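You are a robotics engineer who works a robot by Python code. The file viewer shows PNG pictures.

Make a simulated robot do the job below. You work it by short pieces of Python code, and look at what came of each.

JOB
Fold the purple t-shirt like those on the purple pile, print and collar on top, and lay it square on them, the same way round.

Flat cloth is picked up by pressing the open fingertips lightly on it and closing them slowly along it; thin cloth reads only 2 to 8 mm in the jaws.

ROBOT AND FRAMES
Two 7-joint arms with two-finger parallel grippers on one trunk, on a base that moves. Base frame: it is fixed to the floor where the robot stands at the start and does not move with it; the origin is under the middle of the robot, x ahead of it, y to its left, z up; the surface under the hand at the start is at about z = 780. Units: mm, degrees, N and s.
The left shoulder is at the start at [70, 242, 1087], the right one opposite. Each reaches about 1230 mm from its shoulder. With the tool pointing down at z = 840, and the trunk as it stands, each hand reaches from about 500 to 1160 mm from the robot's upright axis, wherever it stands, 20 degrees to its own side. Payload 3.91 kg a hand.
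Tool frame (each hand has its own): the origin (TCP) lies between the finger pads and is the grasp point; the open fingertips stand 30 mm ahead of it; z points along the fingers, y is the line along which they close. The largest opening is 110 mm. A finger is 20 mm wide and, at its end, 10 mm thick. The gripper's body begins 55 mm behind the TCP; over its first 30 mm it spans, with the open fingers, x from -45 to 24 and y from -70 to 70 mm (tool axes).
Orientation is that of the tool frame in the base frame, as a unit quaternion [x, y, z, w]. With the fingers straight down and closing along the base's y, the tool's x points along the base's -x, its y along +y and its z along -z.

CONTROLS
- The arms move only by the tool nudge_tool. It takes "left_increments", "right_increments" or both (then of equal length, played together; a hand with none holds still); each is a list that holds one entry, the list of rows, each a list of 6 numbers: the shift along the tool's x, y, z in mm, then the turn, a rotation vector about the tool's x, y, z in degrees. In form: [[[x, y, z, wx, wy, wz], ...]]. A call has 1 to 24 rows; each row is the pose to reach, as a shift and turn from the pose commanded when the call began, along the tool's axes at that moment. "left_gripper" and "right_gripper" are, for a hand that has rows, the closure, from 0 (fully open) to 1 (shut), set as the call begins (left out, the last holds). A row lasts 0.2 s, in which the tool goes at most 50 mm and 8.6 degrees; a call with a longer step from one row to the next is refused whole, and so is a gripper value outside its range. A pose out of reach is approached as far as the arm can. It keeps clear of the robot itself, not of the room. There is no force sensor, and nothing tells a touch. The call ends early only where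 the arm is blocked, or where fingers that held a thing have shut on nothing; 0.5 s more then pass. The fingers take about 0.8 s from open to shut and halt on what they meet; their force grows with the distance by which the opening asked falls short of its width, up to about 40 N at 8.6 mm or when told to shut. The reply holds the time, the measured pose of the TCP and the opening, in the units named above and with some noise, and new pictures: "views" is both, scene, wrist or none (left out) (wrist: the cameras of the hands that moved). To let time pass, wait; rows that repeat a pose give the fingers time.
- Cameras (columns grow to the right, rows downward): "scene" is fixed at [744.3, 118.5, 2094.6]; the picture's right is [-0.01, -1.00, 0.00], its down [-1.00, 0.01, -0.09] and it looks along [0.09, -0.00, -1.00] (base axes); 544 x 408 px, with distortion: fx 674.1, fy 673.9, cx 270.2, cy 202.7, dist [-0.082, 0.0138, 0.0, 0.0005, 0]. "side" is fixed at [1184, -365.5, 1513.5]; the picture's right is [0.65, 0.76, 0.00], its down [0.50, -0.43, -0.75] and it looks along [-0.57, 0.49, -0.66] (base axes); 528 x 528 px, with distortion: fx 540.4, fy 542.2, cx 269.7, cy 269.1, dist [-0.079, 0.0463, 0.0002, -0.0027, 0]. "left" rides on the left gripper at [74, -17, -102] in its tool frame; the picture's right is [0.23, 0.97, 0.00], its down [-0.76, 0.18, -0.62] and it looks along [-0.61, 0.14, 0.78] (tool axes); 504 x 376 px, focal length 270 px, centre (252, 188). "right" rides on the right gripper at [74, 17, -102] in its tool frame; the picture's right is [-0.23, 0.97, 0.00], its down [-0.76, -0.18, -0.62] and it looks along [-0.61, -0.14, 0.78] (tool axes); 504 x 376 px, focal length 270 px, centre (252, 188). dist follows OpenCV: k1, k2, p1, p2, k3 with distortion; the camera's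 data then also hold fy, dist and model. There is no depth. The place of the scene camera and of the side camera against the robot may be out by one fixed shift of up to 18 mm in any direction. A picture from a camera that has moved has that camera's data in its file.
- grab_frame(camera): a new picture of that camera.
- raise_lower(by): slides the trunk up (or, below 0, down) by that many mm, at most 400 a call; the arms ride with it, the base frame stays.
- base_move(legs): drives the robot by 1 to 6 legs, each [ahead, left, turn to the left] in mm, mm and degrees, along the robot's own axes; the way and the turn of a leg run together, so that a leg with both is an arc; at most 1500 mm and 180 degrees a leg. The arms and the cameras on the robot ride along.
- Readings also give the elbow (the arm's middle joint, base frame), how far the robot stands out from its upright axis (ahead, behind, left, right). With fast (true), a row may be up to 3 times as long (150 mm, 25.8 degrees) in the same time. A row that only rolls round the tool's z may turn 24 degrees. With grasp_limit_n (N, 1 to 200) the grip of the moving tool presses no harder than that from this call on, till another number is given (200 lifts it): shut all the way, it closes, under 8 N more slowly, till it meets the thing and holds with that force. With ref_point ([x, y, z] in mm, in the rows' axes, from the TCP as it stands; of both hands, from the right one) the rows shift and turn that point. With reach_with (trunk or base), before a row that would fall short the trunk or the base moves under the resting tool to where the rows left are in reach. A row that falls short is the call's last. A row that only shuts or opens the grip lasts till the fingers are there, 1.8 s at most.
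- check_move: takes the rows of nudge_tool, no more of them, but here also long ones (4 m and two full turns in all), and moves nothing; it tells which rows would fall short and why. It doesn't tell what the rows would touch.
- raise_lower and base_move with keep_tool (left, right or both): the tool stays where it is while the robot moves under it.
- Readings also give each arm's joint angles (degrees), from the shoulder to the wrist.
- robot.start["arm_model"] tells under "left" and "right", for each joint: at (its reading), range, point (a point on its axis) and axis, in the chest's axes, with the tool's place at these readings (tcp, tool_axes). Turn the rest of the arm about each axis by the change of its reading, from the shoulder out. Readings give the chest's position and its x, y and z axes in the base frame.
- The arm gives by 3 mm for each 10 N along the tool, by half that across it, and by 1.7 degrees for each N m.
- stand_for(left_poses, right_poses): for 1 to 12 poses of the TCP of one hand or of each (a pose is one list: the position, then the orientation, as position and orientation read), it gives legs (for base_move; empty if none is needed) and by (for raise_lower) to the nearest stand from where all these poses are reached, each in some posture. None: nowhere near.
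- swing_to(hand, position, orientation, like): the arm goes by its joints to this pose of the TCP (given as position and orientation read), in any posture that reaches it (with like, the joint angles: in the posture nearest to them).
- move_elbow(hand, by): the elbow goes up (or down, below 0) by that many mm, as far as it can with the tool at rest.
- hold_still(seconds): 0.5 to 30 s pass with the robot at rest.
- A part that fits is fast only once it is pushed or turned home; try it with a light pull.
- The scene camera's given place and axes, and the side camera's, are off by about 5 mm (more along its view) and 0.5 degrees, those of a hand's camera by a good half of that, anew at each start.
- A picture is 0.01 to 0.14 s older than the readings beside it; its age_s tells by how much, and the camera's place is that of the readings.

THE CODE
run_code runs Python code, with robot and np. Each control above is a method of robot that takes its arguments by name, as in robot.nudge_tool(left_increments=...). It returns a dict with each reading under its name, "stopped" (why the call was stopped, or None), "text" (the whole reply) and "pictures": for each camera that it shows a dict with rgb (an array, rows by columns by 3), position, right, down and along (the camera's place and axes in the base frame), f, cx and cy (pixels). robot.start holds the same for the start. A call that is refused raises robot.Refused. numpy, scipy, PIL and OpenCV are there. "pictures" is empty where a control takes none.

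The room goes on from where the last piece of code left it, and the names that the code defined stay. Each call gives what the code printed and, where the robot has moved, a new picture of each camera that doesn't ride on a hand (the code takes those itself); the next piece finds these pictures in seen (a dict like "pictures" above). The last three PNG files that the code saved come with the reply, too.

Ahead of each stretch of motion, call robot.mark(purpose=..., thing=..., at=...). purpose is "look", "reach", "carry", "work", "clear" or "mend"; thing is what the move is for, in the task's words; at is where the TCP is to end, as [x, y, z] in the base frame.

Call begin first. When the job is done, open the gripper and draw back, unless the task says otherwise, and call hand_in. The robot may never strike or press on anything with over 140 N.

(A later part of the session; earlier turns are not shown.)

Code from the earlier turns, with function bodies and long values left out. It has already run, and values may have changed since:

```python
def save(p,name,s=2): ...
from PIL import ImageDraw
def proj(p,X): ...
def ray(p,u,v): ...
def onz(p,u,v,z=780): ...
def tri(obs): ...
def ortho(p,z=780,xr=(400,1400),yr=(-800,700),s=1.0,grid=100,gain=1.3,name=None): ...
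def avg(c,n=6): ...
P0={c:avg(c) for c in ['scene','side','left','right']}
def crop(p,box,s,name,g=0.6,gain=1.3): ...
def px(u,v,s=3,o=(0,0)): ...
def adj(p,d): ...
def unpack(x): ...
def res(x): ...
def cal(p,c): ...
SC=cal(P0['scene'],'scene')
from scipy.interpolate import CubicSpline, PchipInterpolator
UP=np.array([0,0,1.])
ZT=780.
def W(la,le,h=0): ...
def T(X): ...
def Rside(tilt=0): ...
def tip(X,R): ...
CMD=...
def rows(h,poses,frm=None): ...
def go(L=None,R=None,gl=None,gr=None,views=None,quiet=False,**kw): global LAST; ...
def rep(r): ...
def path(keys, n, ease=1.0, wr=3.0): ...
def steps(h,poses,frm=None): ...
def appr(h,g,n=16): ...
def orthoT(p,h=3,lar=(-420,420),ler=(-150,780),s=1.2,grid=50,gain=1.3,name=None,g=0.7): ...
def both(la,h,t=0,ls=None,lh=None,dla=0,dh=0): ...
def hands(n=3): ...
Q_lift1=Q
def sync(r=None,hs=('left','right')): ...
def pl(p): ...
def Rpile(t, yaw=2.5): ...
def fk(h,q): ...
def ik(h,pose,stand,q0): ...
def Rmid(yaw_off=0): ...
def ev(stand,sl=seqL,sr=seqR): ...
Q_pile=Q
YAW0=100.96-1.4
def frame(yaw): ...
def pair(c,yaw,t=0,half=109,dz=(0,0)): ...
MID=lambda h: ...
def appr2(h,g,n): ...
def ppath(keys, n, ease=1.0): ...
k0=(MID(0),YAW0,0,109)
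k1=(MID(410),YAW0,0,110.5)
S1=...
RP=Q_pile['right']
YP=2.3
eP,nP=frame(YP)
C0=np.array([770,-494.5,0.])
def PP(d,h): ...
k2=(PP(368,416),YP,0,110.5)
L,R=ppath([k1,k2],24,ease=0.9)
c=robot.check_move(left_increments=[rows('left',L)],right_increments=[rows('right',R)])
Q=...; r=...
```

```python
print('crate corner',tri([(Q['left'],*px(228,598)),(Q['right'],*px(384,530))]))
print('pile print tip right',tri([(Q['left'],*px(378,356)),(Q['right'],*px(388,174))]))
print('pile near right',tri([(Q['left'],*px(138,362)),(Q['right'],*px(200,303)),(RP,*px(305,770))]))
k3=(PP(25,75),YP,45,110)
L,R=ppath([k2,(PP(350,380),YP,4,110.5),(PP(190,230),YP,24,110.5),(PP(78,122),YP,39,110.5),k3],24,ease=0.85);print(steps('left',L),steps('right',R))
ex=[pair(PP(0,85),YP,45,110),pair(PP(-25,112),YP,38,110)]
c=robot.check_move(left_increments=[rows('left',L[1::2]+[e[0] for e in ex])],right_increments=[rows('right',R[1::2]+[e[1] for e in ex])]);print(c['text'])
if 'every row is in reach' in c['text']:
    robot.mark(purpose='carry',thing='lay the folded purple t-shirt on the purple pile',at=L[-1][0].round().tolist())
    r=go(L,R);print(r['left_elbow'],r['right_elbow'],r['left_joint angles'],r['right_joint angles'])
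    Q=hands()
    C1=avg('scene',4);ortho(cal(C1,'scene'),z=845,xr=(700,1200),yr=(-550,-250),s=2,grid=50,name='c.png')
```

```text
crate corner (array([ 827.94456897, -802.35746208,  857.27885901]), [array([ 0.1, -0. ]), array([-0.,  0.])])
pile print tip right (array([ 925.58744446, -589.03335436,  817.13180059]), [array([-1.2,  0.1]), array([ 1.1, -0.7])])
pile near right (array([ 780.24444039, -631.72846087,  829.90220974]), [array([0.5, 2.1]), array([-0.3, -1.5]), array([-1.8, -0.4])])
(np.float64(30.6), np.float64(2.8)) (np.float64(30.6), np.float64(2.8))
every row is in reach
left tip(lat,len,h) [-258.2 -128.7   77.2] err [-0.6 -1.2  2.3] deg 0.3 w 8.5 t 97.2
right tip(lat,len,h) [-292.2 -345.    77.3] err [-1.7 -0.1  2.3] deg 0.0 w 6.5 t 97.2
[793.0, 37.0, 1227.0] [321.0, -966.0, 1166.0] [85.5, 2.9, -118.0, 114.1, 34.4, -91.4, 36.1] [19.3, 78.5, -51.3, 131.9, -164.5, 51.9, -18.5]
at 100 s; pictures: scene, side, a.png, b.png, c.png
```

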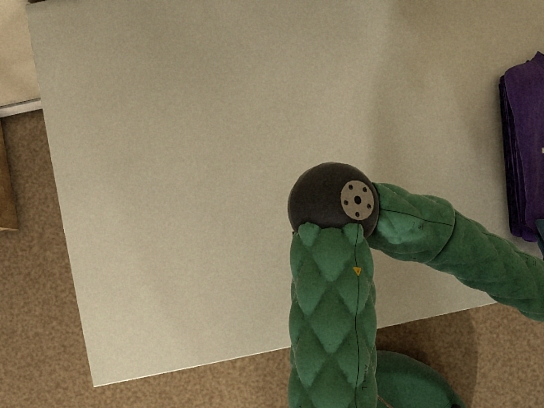

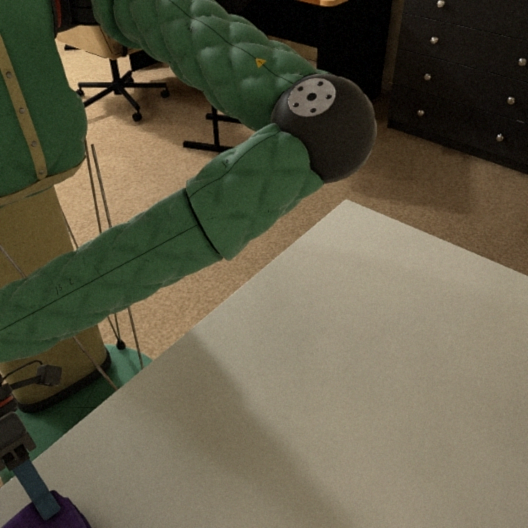

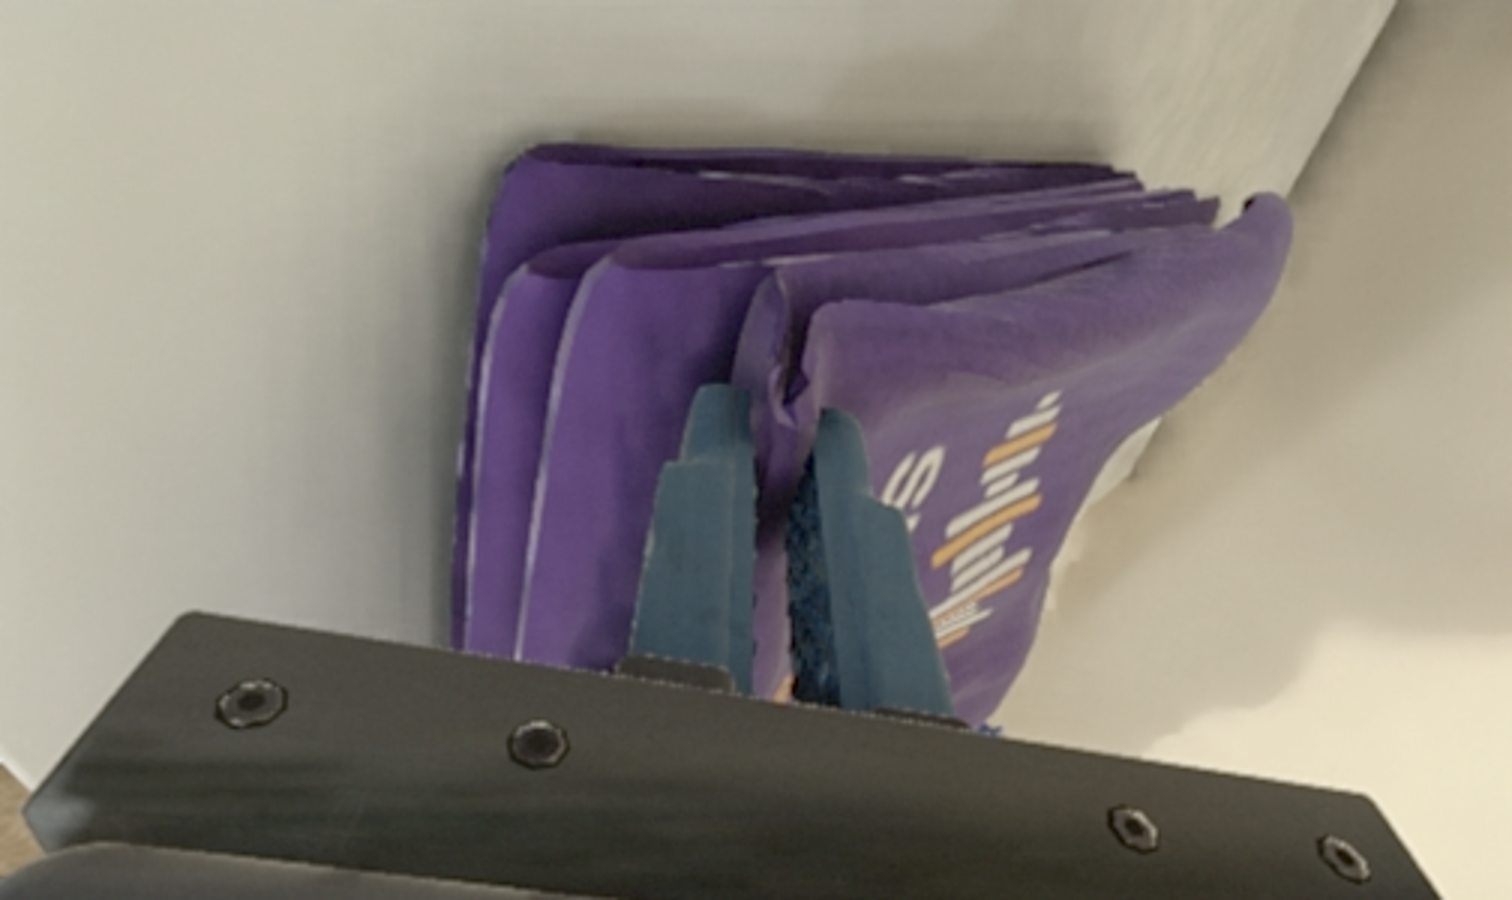

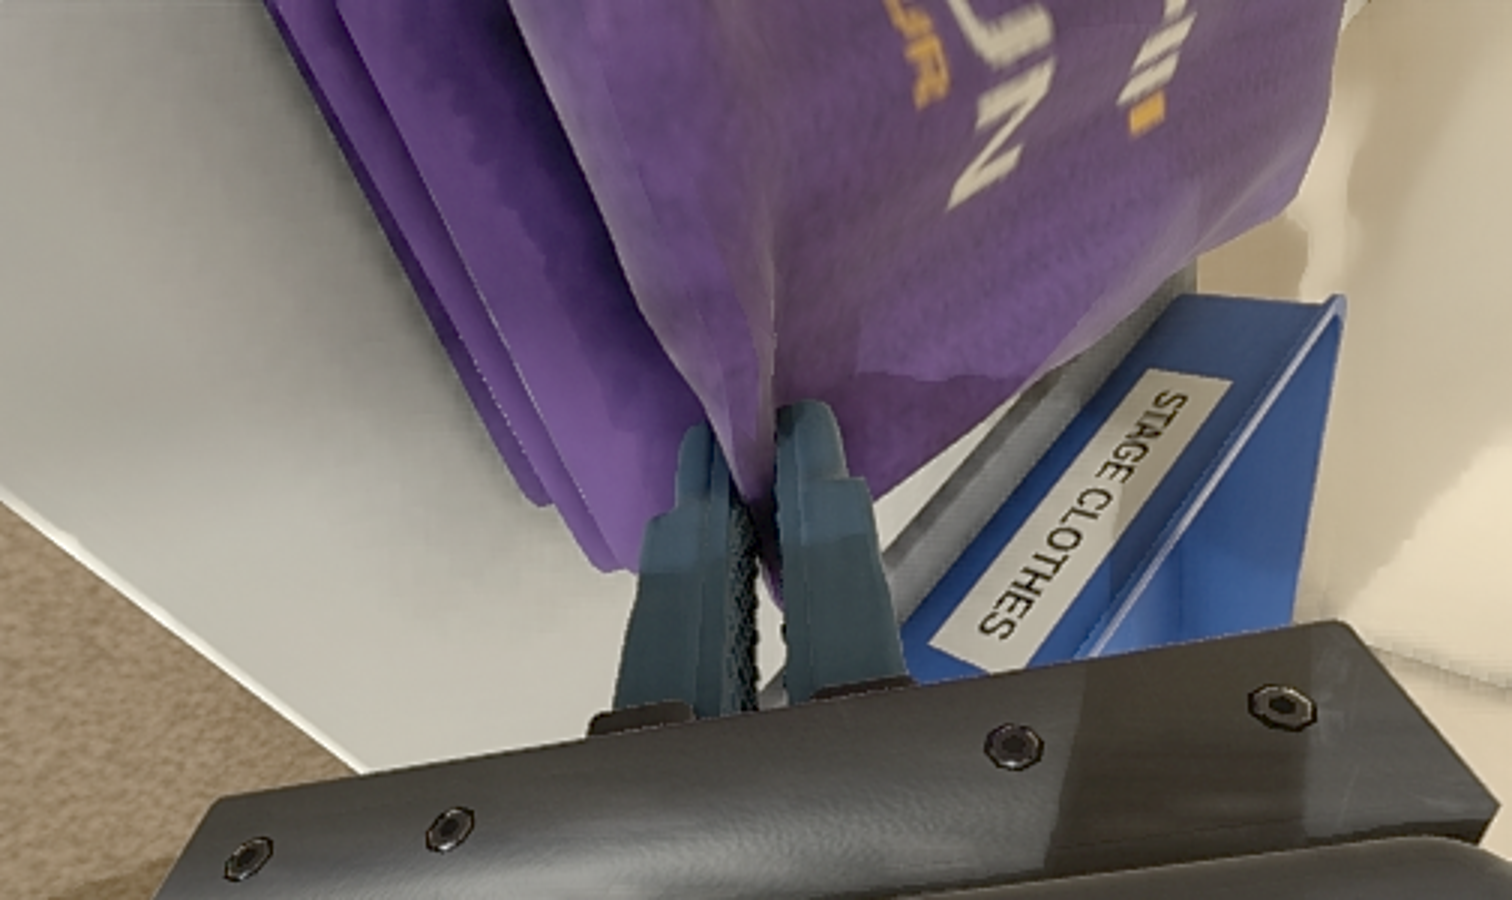

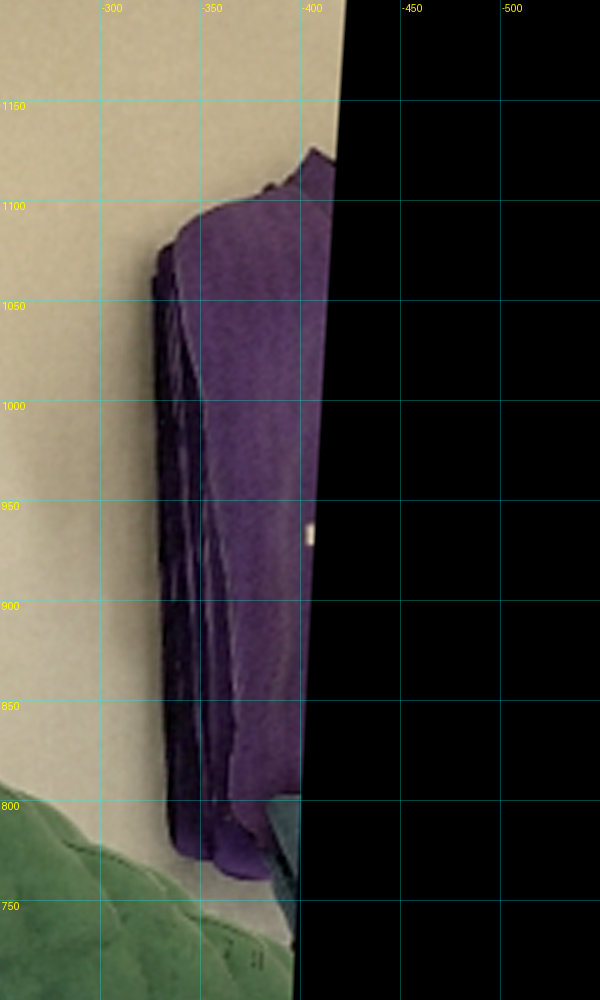

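```python
C1=avg('scene',8);SC1=cal(C1,'scene')
crop(C1,(474,30,544,260),6,'a.png',g=0.55,gain=1.6)
QL=avg('left',6);crop(QL,(230,30,450,250),6,'b.png',g=0.55,gain=1.4)
uv=proj(SC1,[1086,-342,845]);print(uv,tri([(SC1,*uv),(QL,*px(1270,196))]))
uv=proj(SC1,[933,-403,845]);print(uv,tri([(SC1,*uv),(QL,*px(1052,397))]))
k4=(PP(17,73),YP,45,110)
La,Ra=ppath([k3,k4],3)
Lb,Rb=ppath([k4,(PP(-5,82),YP,44,110),(PP(-25,112),YP,34,112),(PP(-25,200),YP,15,120),(PP(0,290),YP,0,130)],14)
c=robot.check_move(left_increments=[rows('left',La+Lb)],right_increments=[rows('right',Ra+Rb)]);print(c['text'])
```

```text
[506.06554966  71.15089775] (array([1084.57328968, -339.18143599,  849.53162447]), [array([-0.6,  0.1]), array([-0.3,  1. ])])
[541.53121248 149.87923184] (array([ 930.91583537, -398.76388148,  857.39924351]), [array([0.5, 0.1]), array([ 0.2, -0.9])])
every row is in reach
at 100 s; pictures: scene, side, a.png, b.png
```

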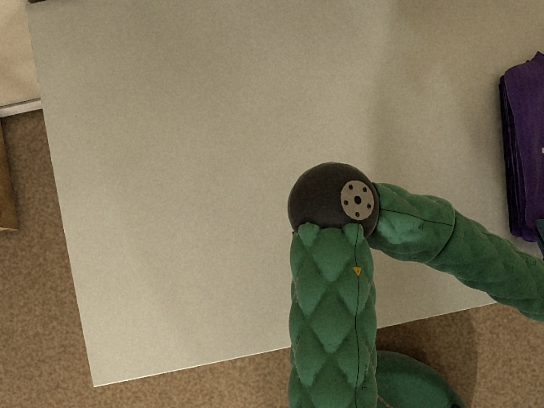

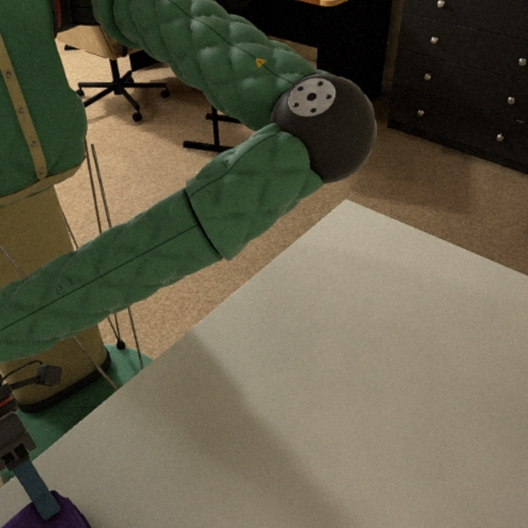

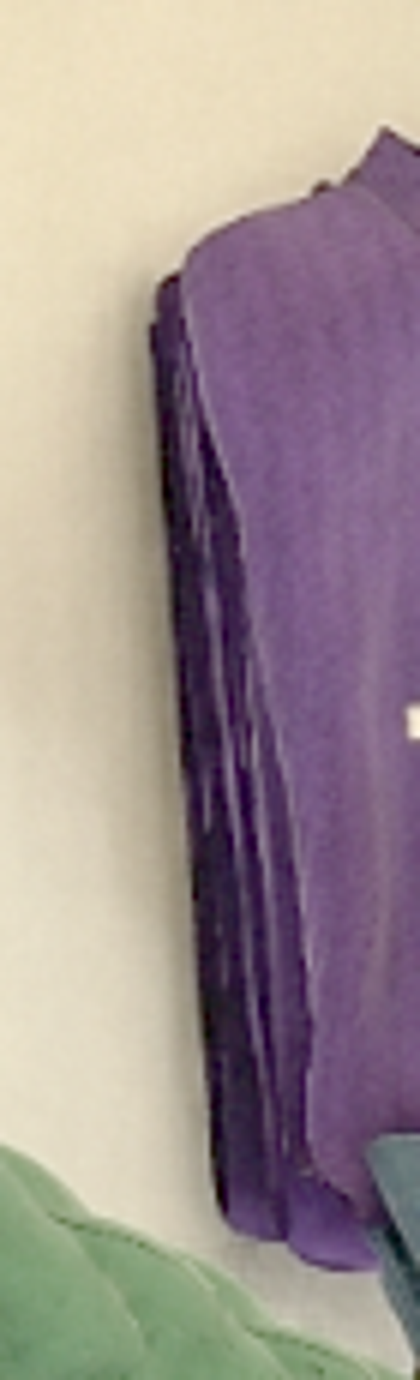

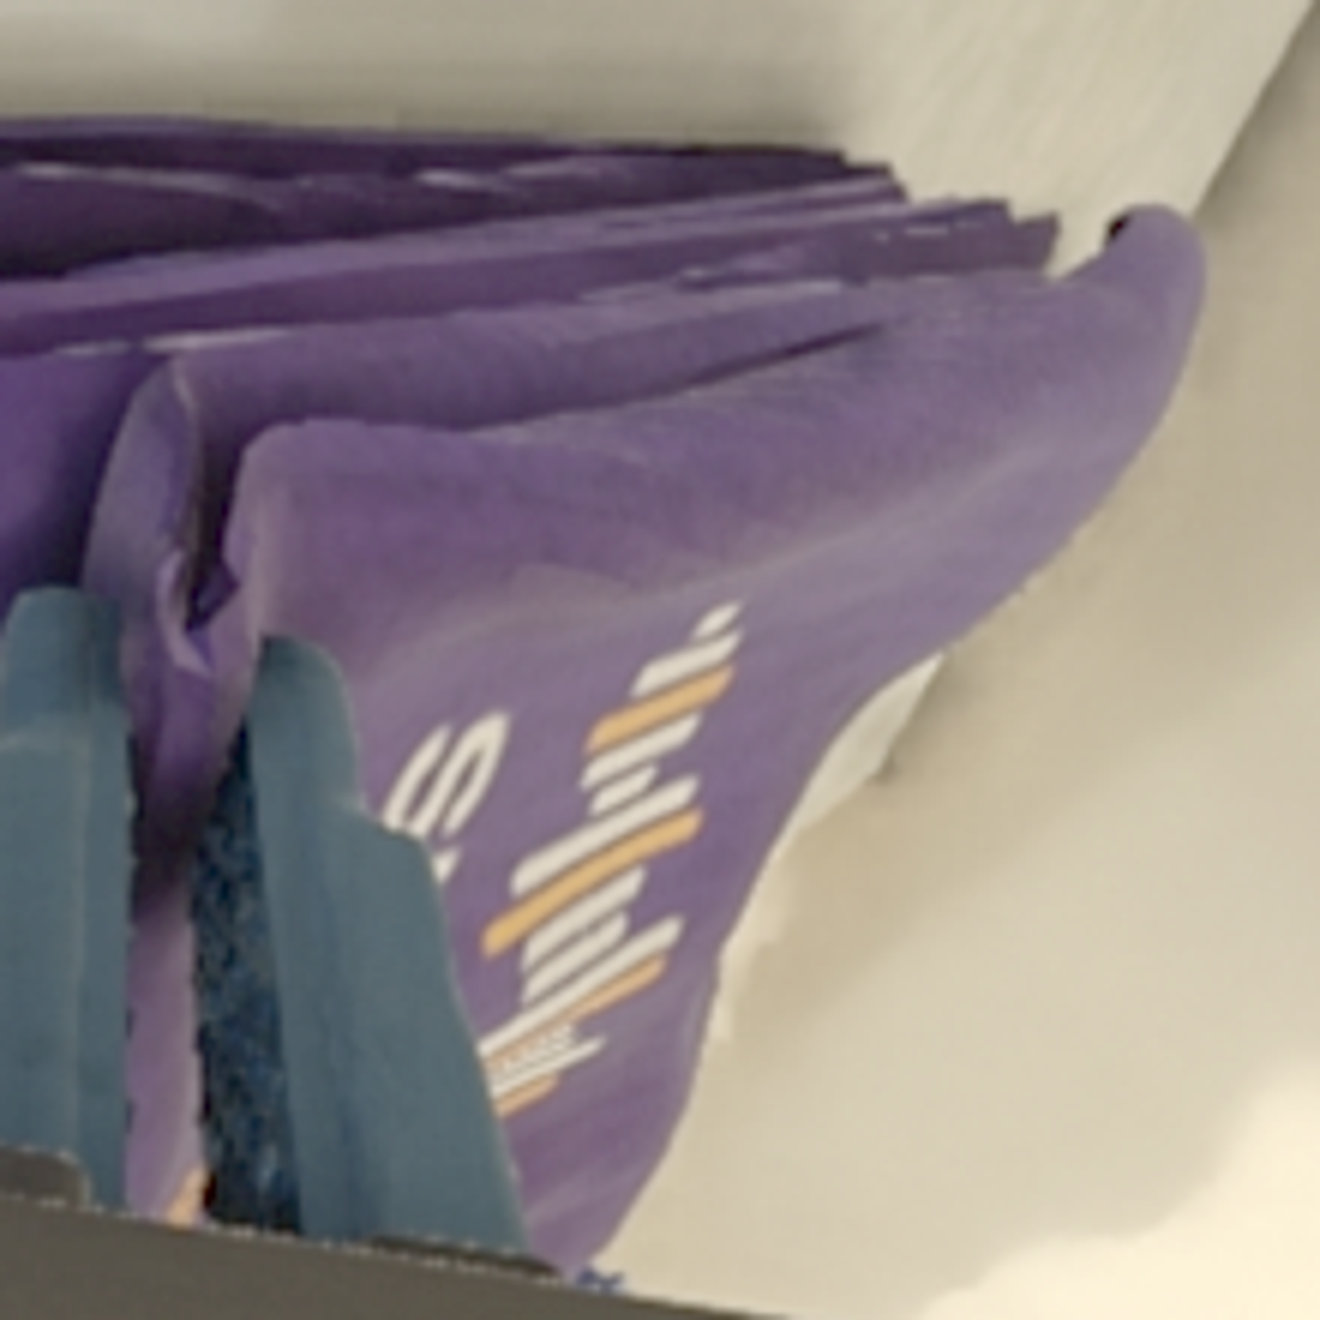

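```python
sh=np.array([0,2.5,0])
k4=(PP(16,73)+sh,YP,45,110)
La,Ra=ppath([k3,k4],3)
robot.mark(purpose='carry',thing='square the folded purple t-shirt on the pile',at=La[-1][0].round().tolist())
r=go(La,Ra)
k5=(PP(-28,112)+sh,YP,36,110)
Lb,Rb=ppath([k4,(PP(-8,81)+sh,YP,44,110),k5],7)
c=robot.check_move(left_increments=[rows('left',Lb)],right_increments=[rows('right',Rb)]);print(c['text'],steps('left',Lb))
if 'every row is in reach' in c['text']:
    robot.mark(purpose='clear',thing='let go of the folded purple t-shirt',at=Lb[-1][0].round().tolist())
    r=go([CMD['left']],[CMD['right']],gl=0.73,gr=0.73,grasp_limit_n=200)
    r=go(Lb,Rb)
Q=hands()
C1=avg('scene',4);ortho(cal(C1,'scene'),z=845,xr=(700,1200),yr=(-550,-250),s=2,grid=50,name='c.png')
```

```text
left tip(lat,len,h) [-266.5 -124.4   74.8] err [-0.6 -0.7  1.9] deg 0.2 w 8.5 t 100.9
right tip(lat,len,h) [-300.  -341.7   75.3] err [-1.  -0.5  2.3] deg 0.0 w 6.5 t 100.9
every row is in reach (np.float64(12.7), np.float64(2.8))
left tip(lat,len,h) [-266.6 -124.3   75.2] err [-0.7 -0.6  2.3] deg 0.3 w 29.6 t 102.0
right tip(lat,len,h) [-300.4 -341.4   74.6] err [-1.4 -0.3  1.7] deg 0.2 w 29.6 t 102.0
left tip(lat,len,h) [-310.4 -118.1  113.8] err [-1.  -1.1  1.7] deg 0.2 w 29.6 t 104.0
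right tip(lat,len,h) [-343.5 -334.3  113.8] err [-1.2  0.1  1.8] deg 0.2 w 29.6 t 104.0
at 104 s; pictures: scene, side, a.png, b.png, c.png
```

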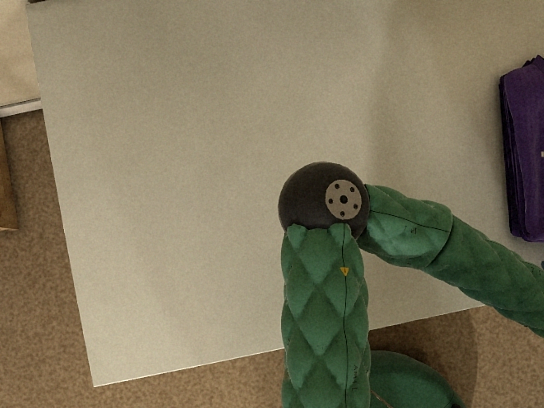

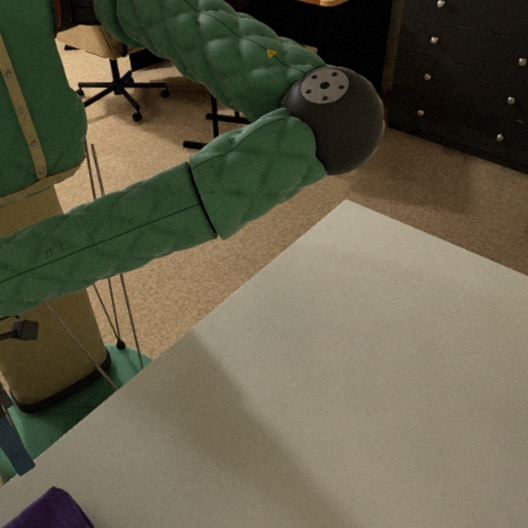

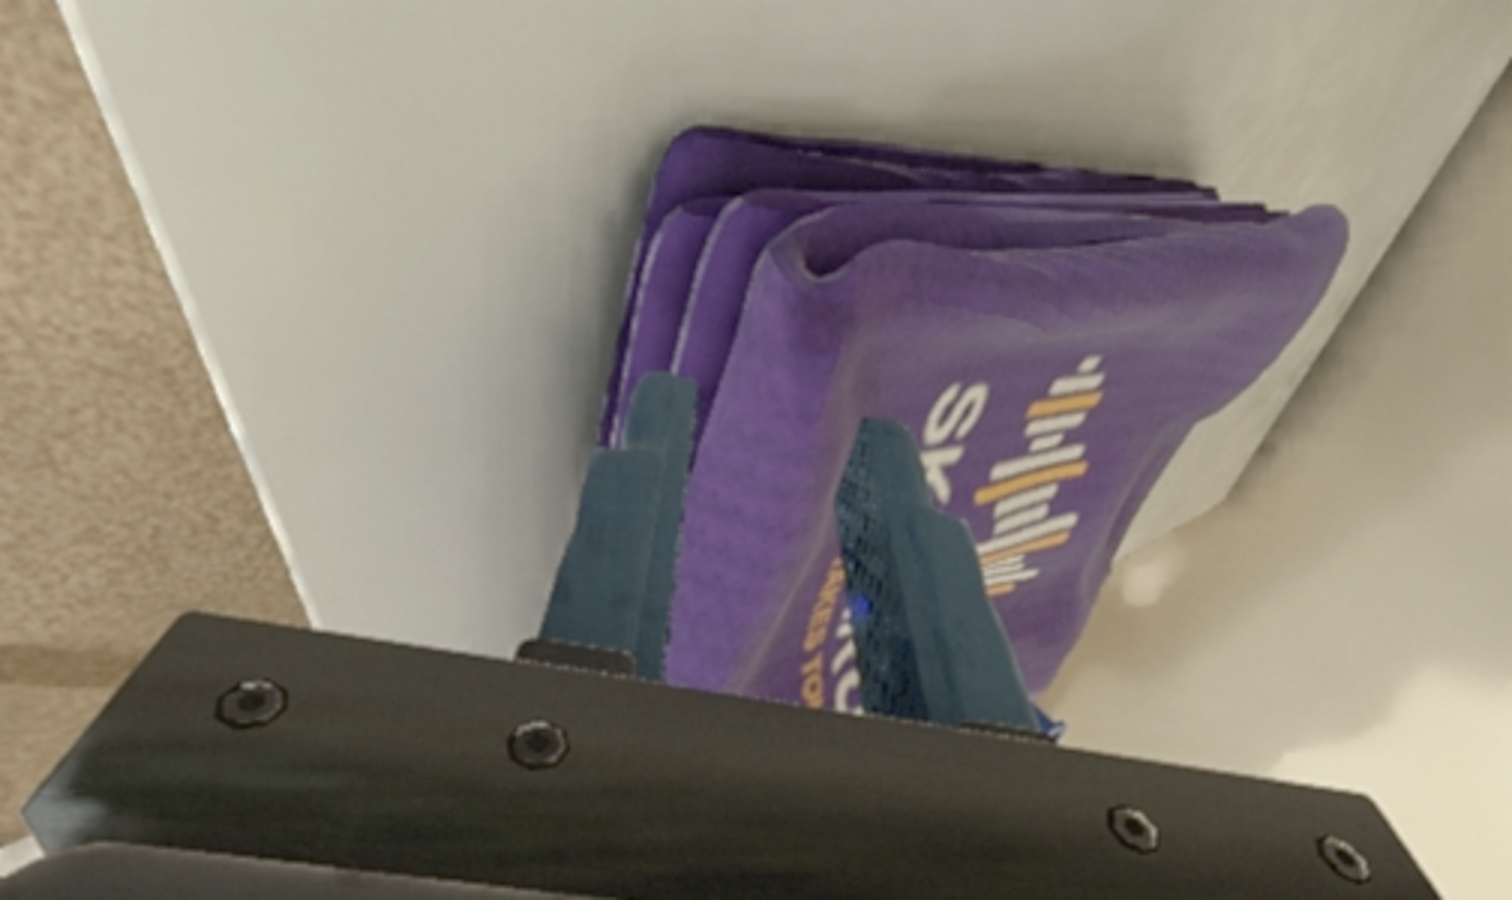

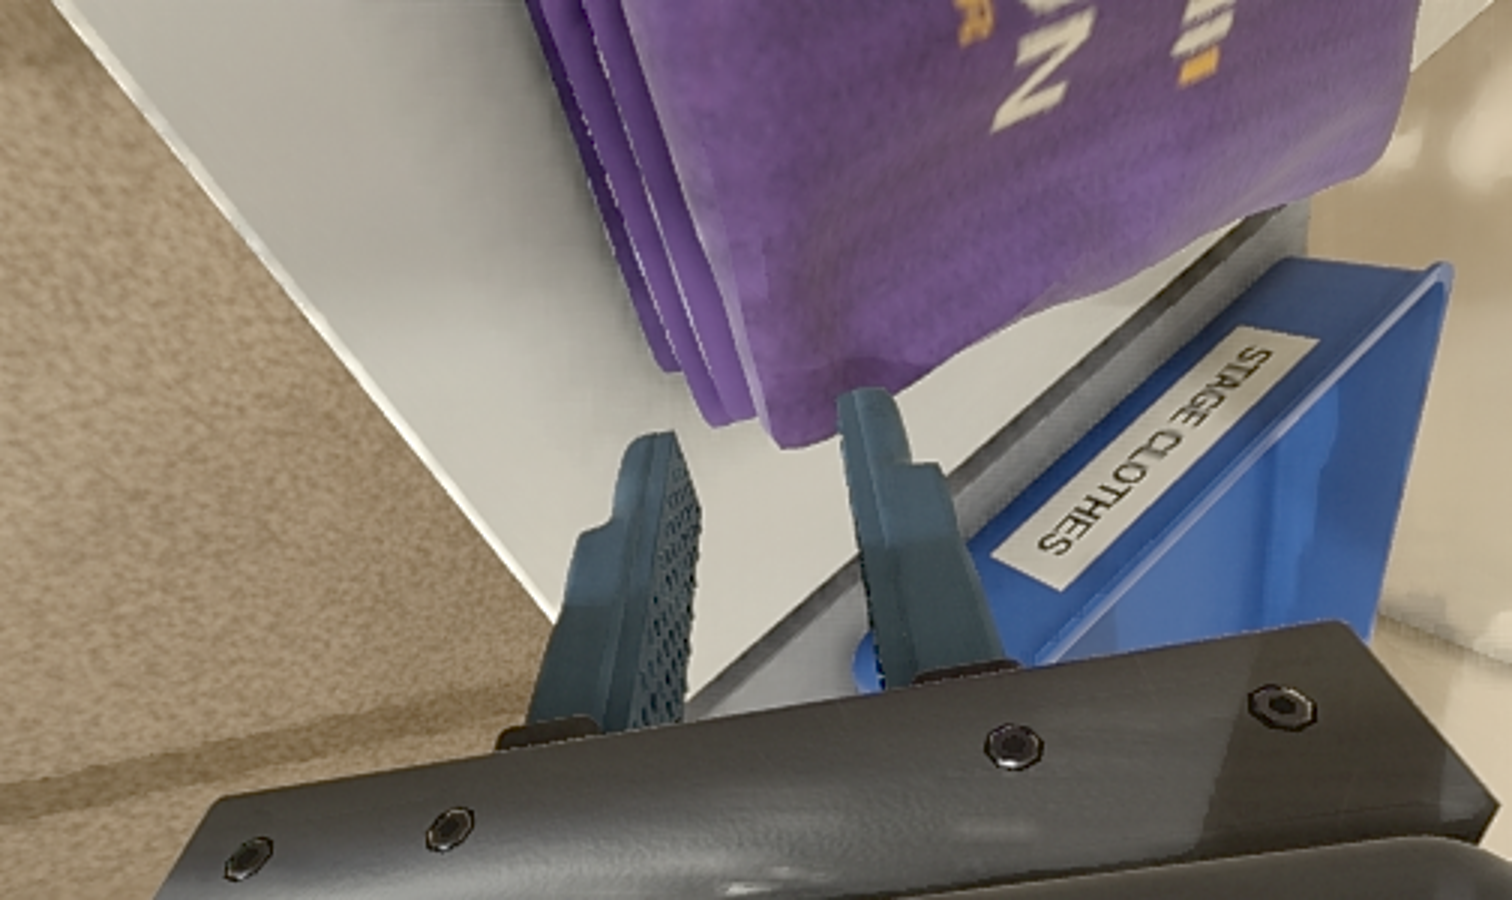

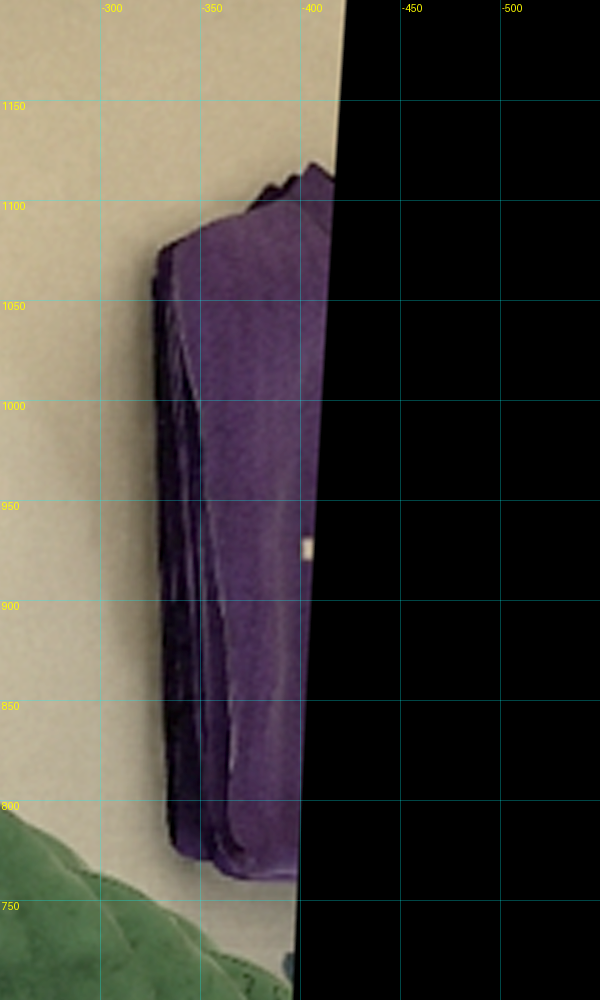

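```python
eL=tip([935,-300,ZT+390],Rpile(0,YP));eR=tip([860,-620,ZT+390],Rpile(0,YP))
mL=tip([760,-365,ZT+210],Rpile(20,YP));mR=tip([760,-605,ZT+210],Rpile(20,YP))
L=path([CMD['left'],mL,eL],14);R=path([CMD['right'],mR,eR],14);print(steps('left',L),steps('right',R))
c=robot.check_move(left_increments=[rows('left',L)],right_increments=[rows('right',R)]);print(c['text'])
if 'every row is in reach' in c['text']:
    robot.mark(purpose='clear',thing='draw back from the purple pile',at=eL[0].round().tolist())
    r=go(L,R,gl=0,gr=0)
    Q=hands(6)
    ortho(Q['left'],z=850,xr=(700,1200),yr=(-750,-250),s=2,grid=50,name='c.png')
```

```text
(np.float64(39.4), np.float64(5.1)) (np.float64(33.4), np.float64(4.5))
every row is in reach
left tip(lat,len,h) [-100.9  -73.7  392.9] err [-1.1 -0.9  2.9] deg 0.2 w 110.2 t 107.3
right tip(lat,len,h) [-236.1 -372.7  391.5] err [-2.  -0.2  1.5] deg 0.3 w 110.2 t 107.3
at 107 s; pictures: scene, side, a.png, b.png, c.png
```

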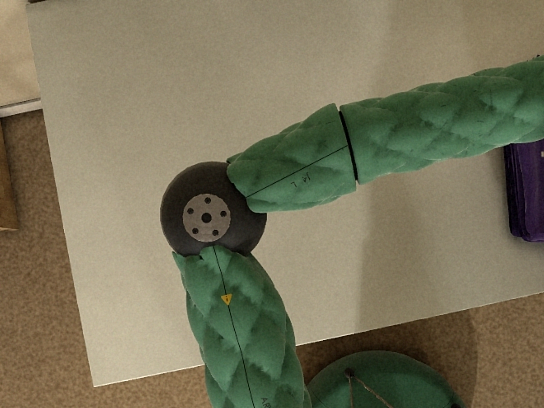

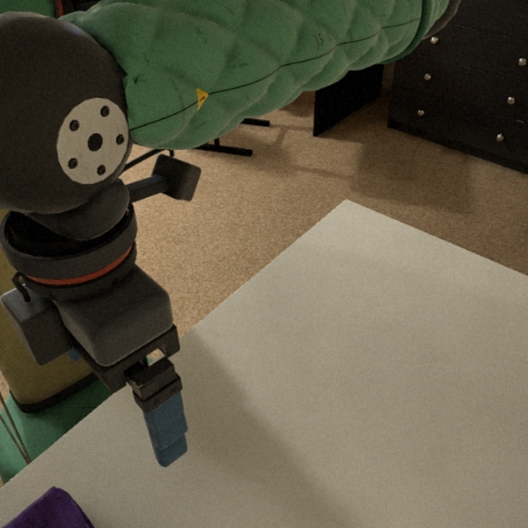

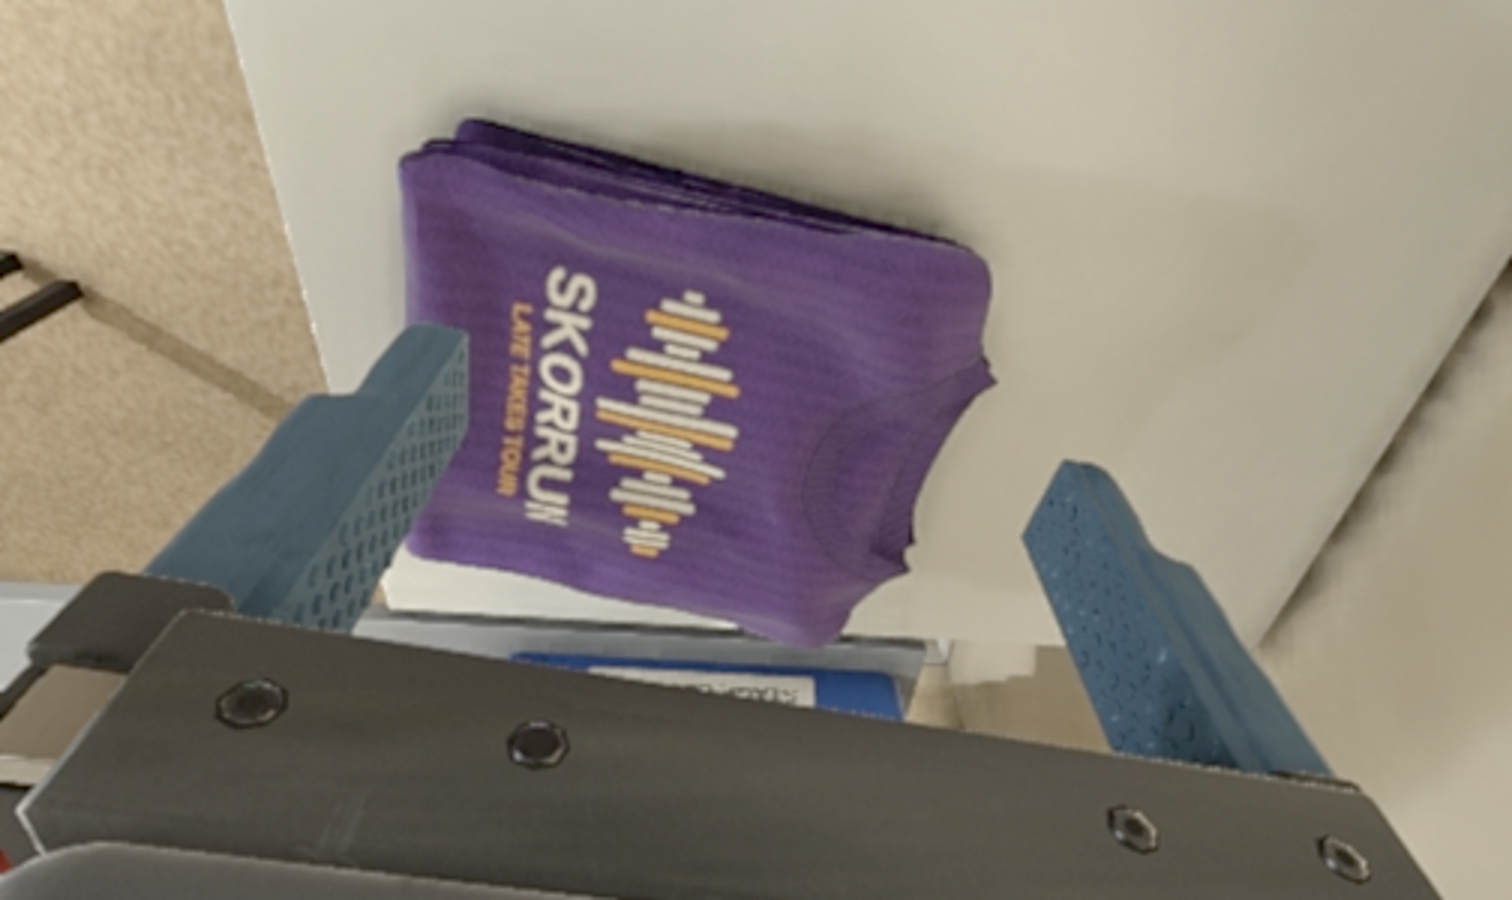

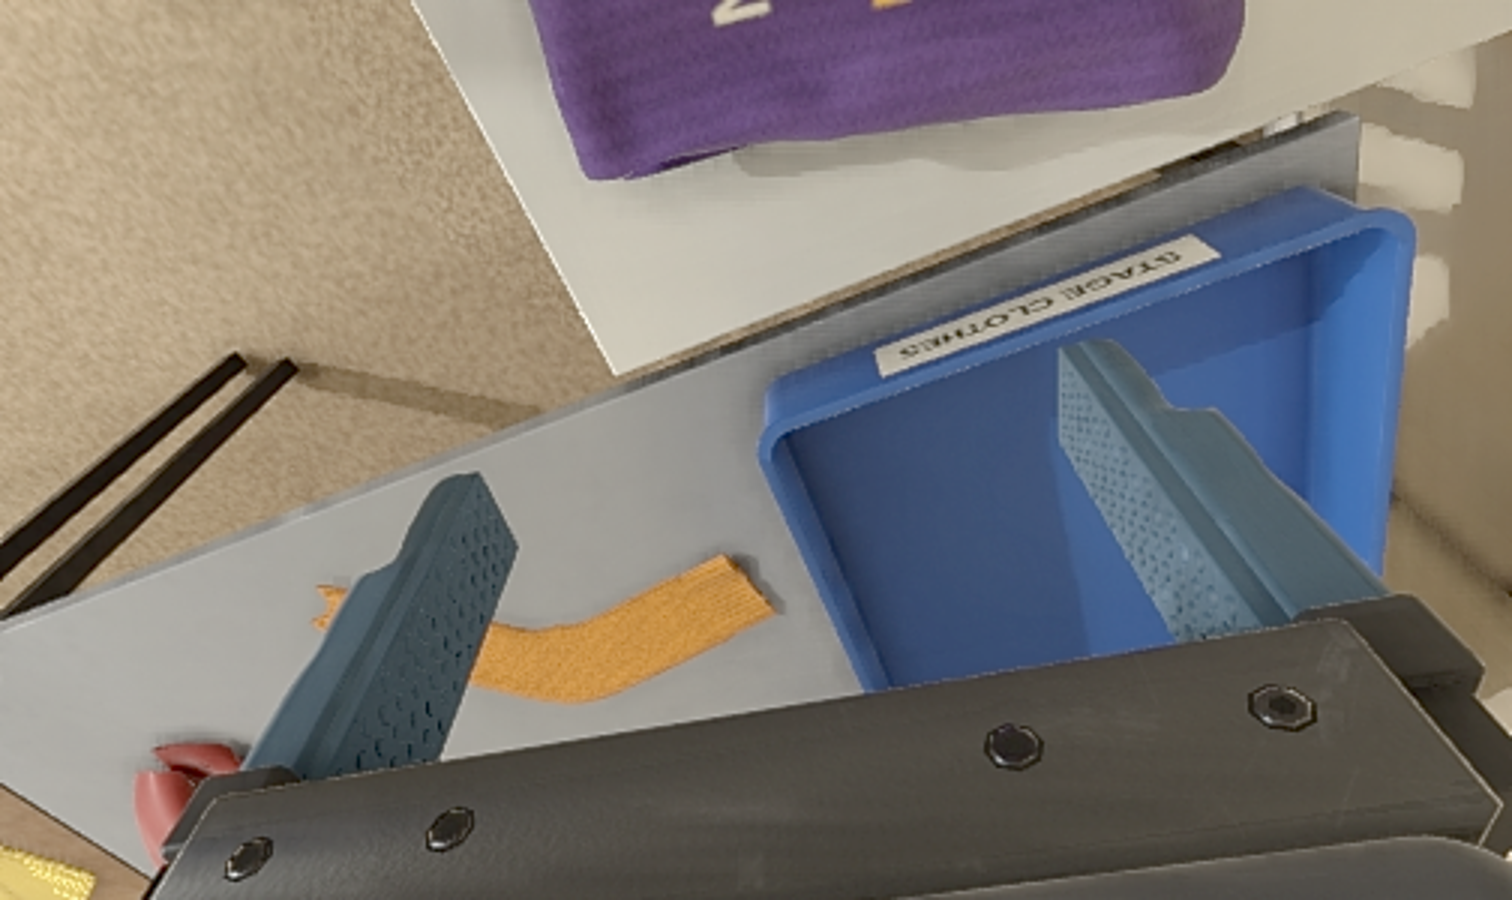

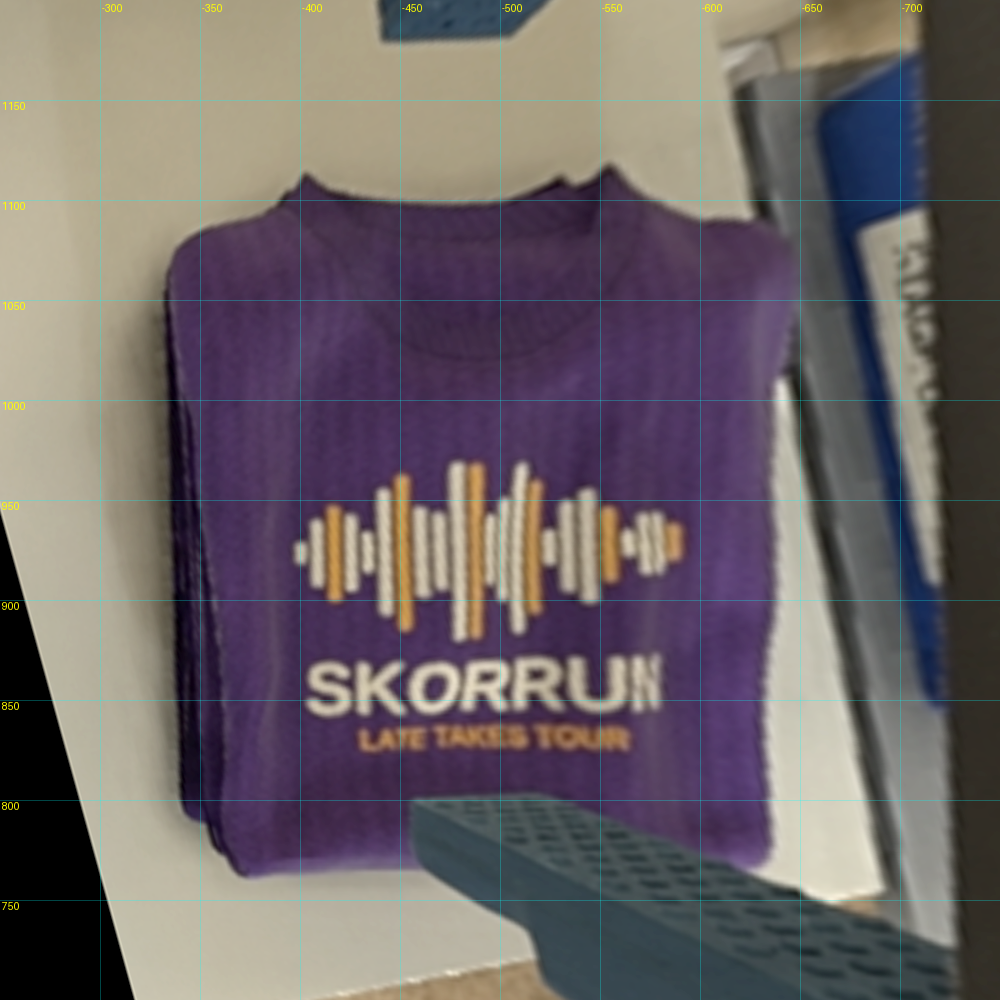

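```python
print('right shoulder',tri([(Q['left'],*px(818,643)),(Q['right'],*px(1212,85))]))
print('near right corner',tri([(Q['left'],*px(410,548)),(Q['right'],*px(590,178))]))
print('print right tip',tri([(Q['left'],*px(644,553)),(Q['right'],*px(886,3))]))
ortho(Q['right'],z=848,xr=(700,1200),yr=(-750,-250),s=2,grid=50,name='a.png')
# old pile outline on the new picture
pile=np.array([[768,-361,834],[1086,-348,826],[1119,-405,824],[1121,-555,826],[1092,-622,826],[780,-632,830]],float)
im=ortho(Q['left'],z=852,xr=(700,1200),yr=(-750,-250),s=2,grid=0);d=ImageDraw.Draw(im)
pts_=[((-250-p[1])*2,(1200-p[0])*2) for p in pile];d.line(pts_+pts_[:1],fill=(0,255,0),width=1);im.save('b.png')
C2=avg('scene',4);S2=avg('side',4)
a=np.hstack([P0['side']['rgb'][428:,:180],S2['rgb'][428:,:180]]);crop({'rgb':a},(0,0,360,100),4,'c.png')
```

```text
right shoulder (array([1081.80086976, -650.63572103,  840.27057326]), [array([0.5, 0.4]), array([-1.1, -0. ])])
near right corner (array([ 767.10505623, -633.62924338,  844.05628609]), [array([-0.2, -0. ]), array([ 0.3, -0. ])])
print right tip (array([ 927.46384412, -586.25517124,  853.16844596]), [array([-1. , -0.4]), array([ 1.6, -0.1])])
at 107 s; pictures: a.png, b.png, c.png
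```

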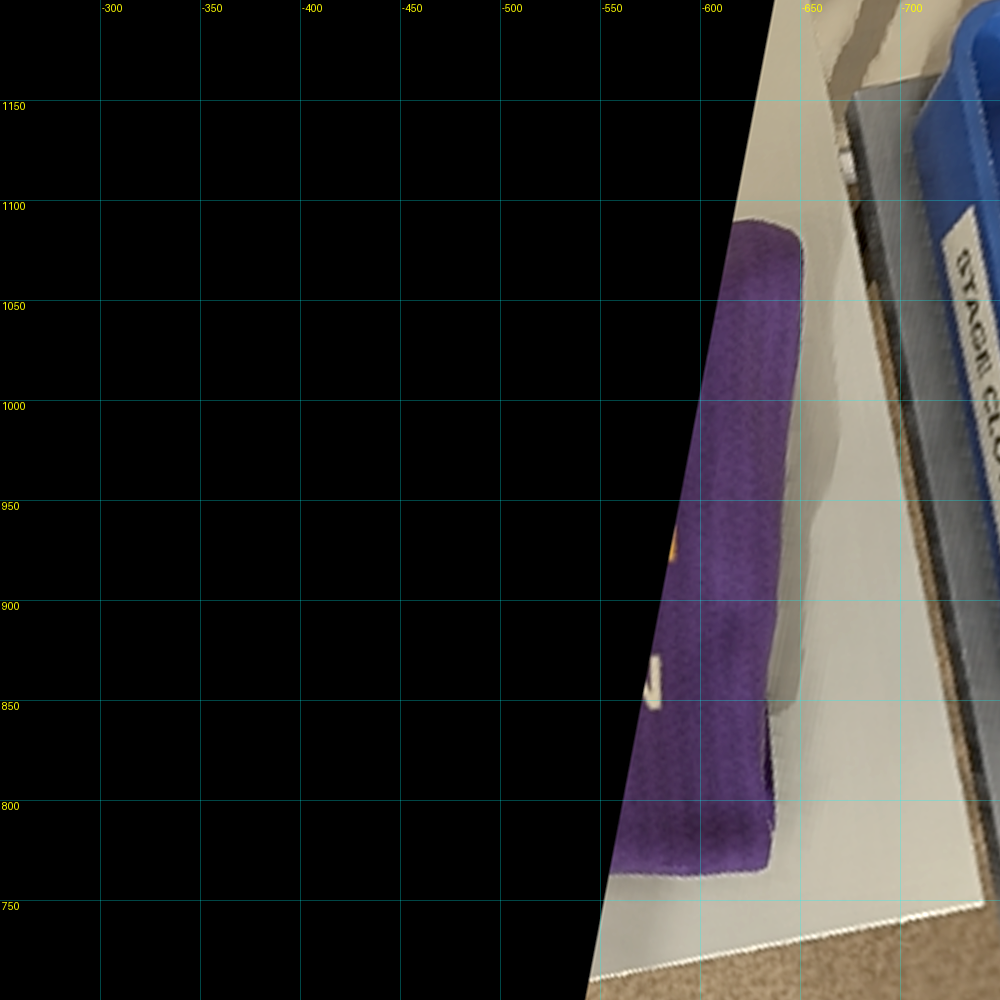

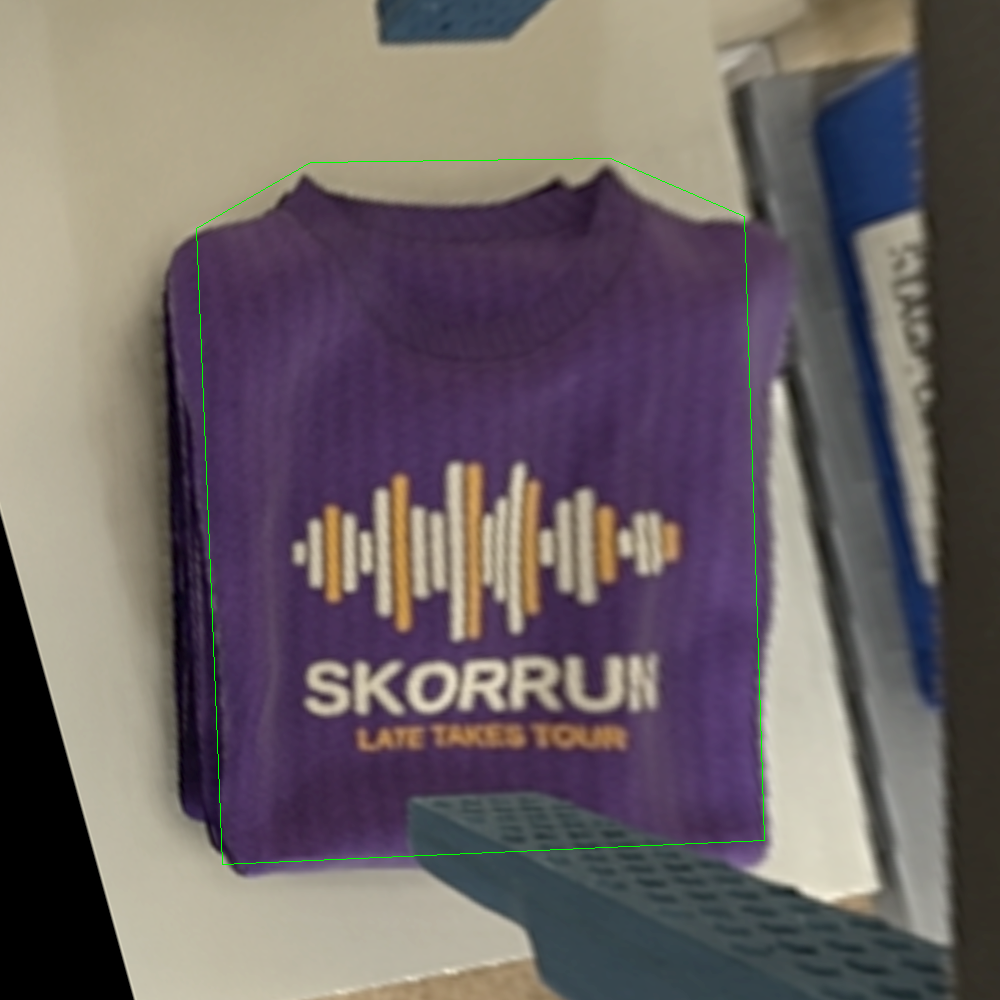

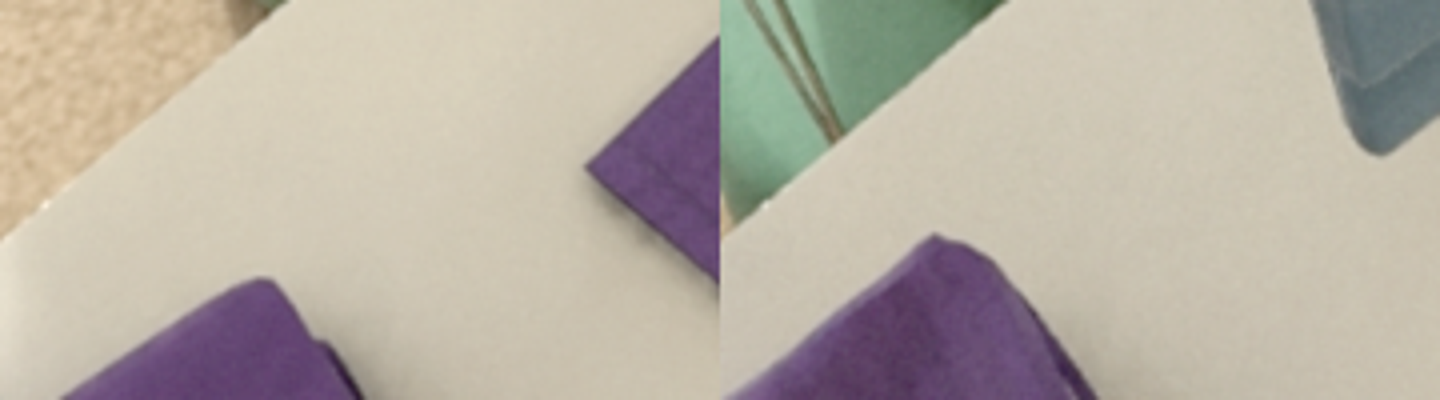

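Request:
hand_in()

```text
Handed in.
```

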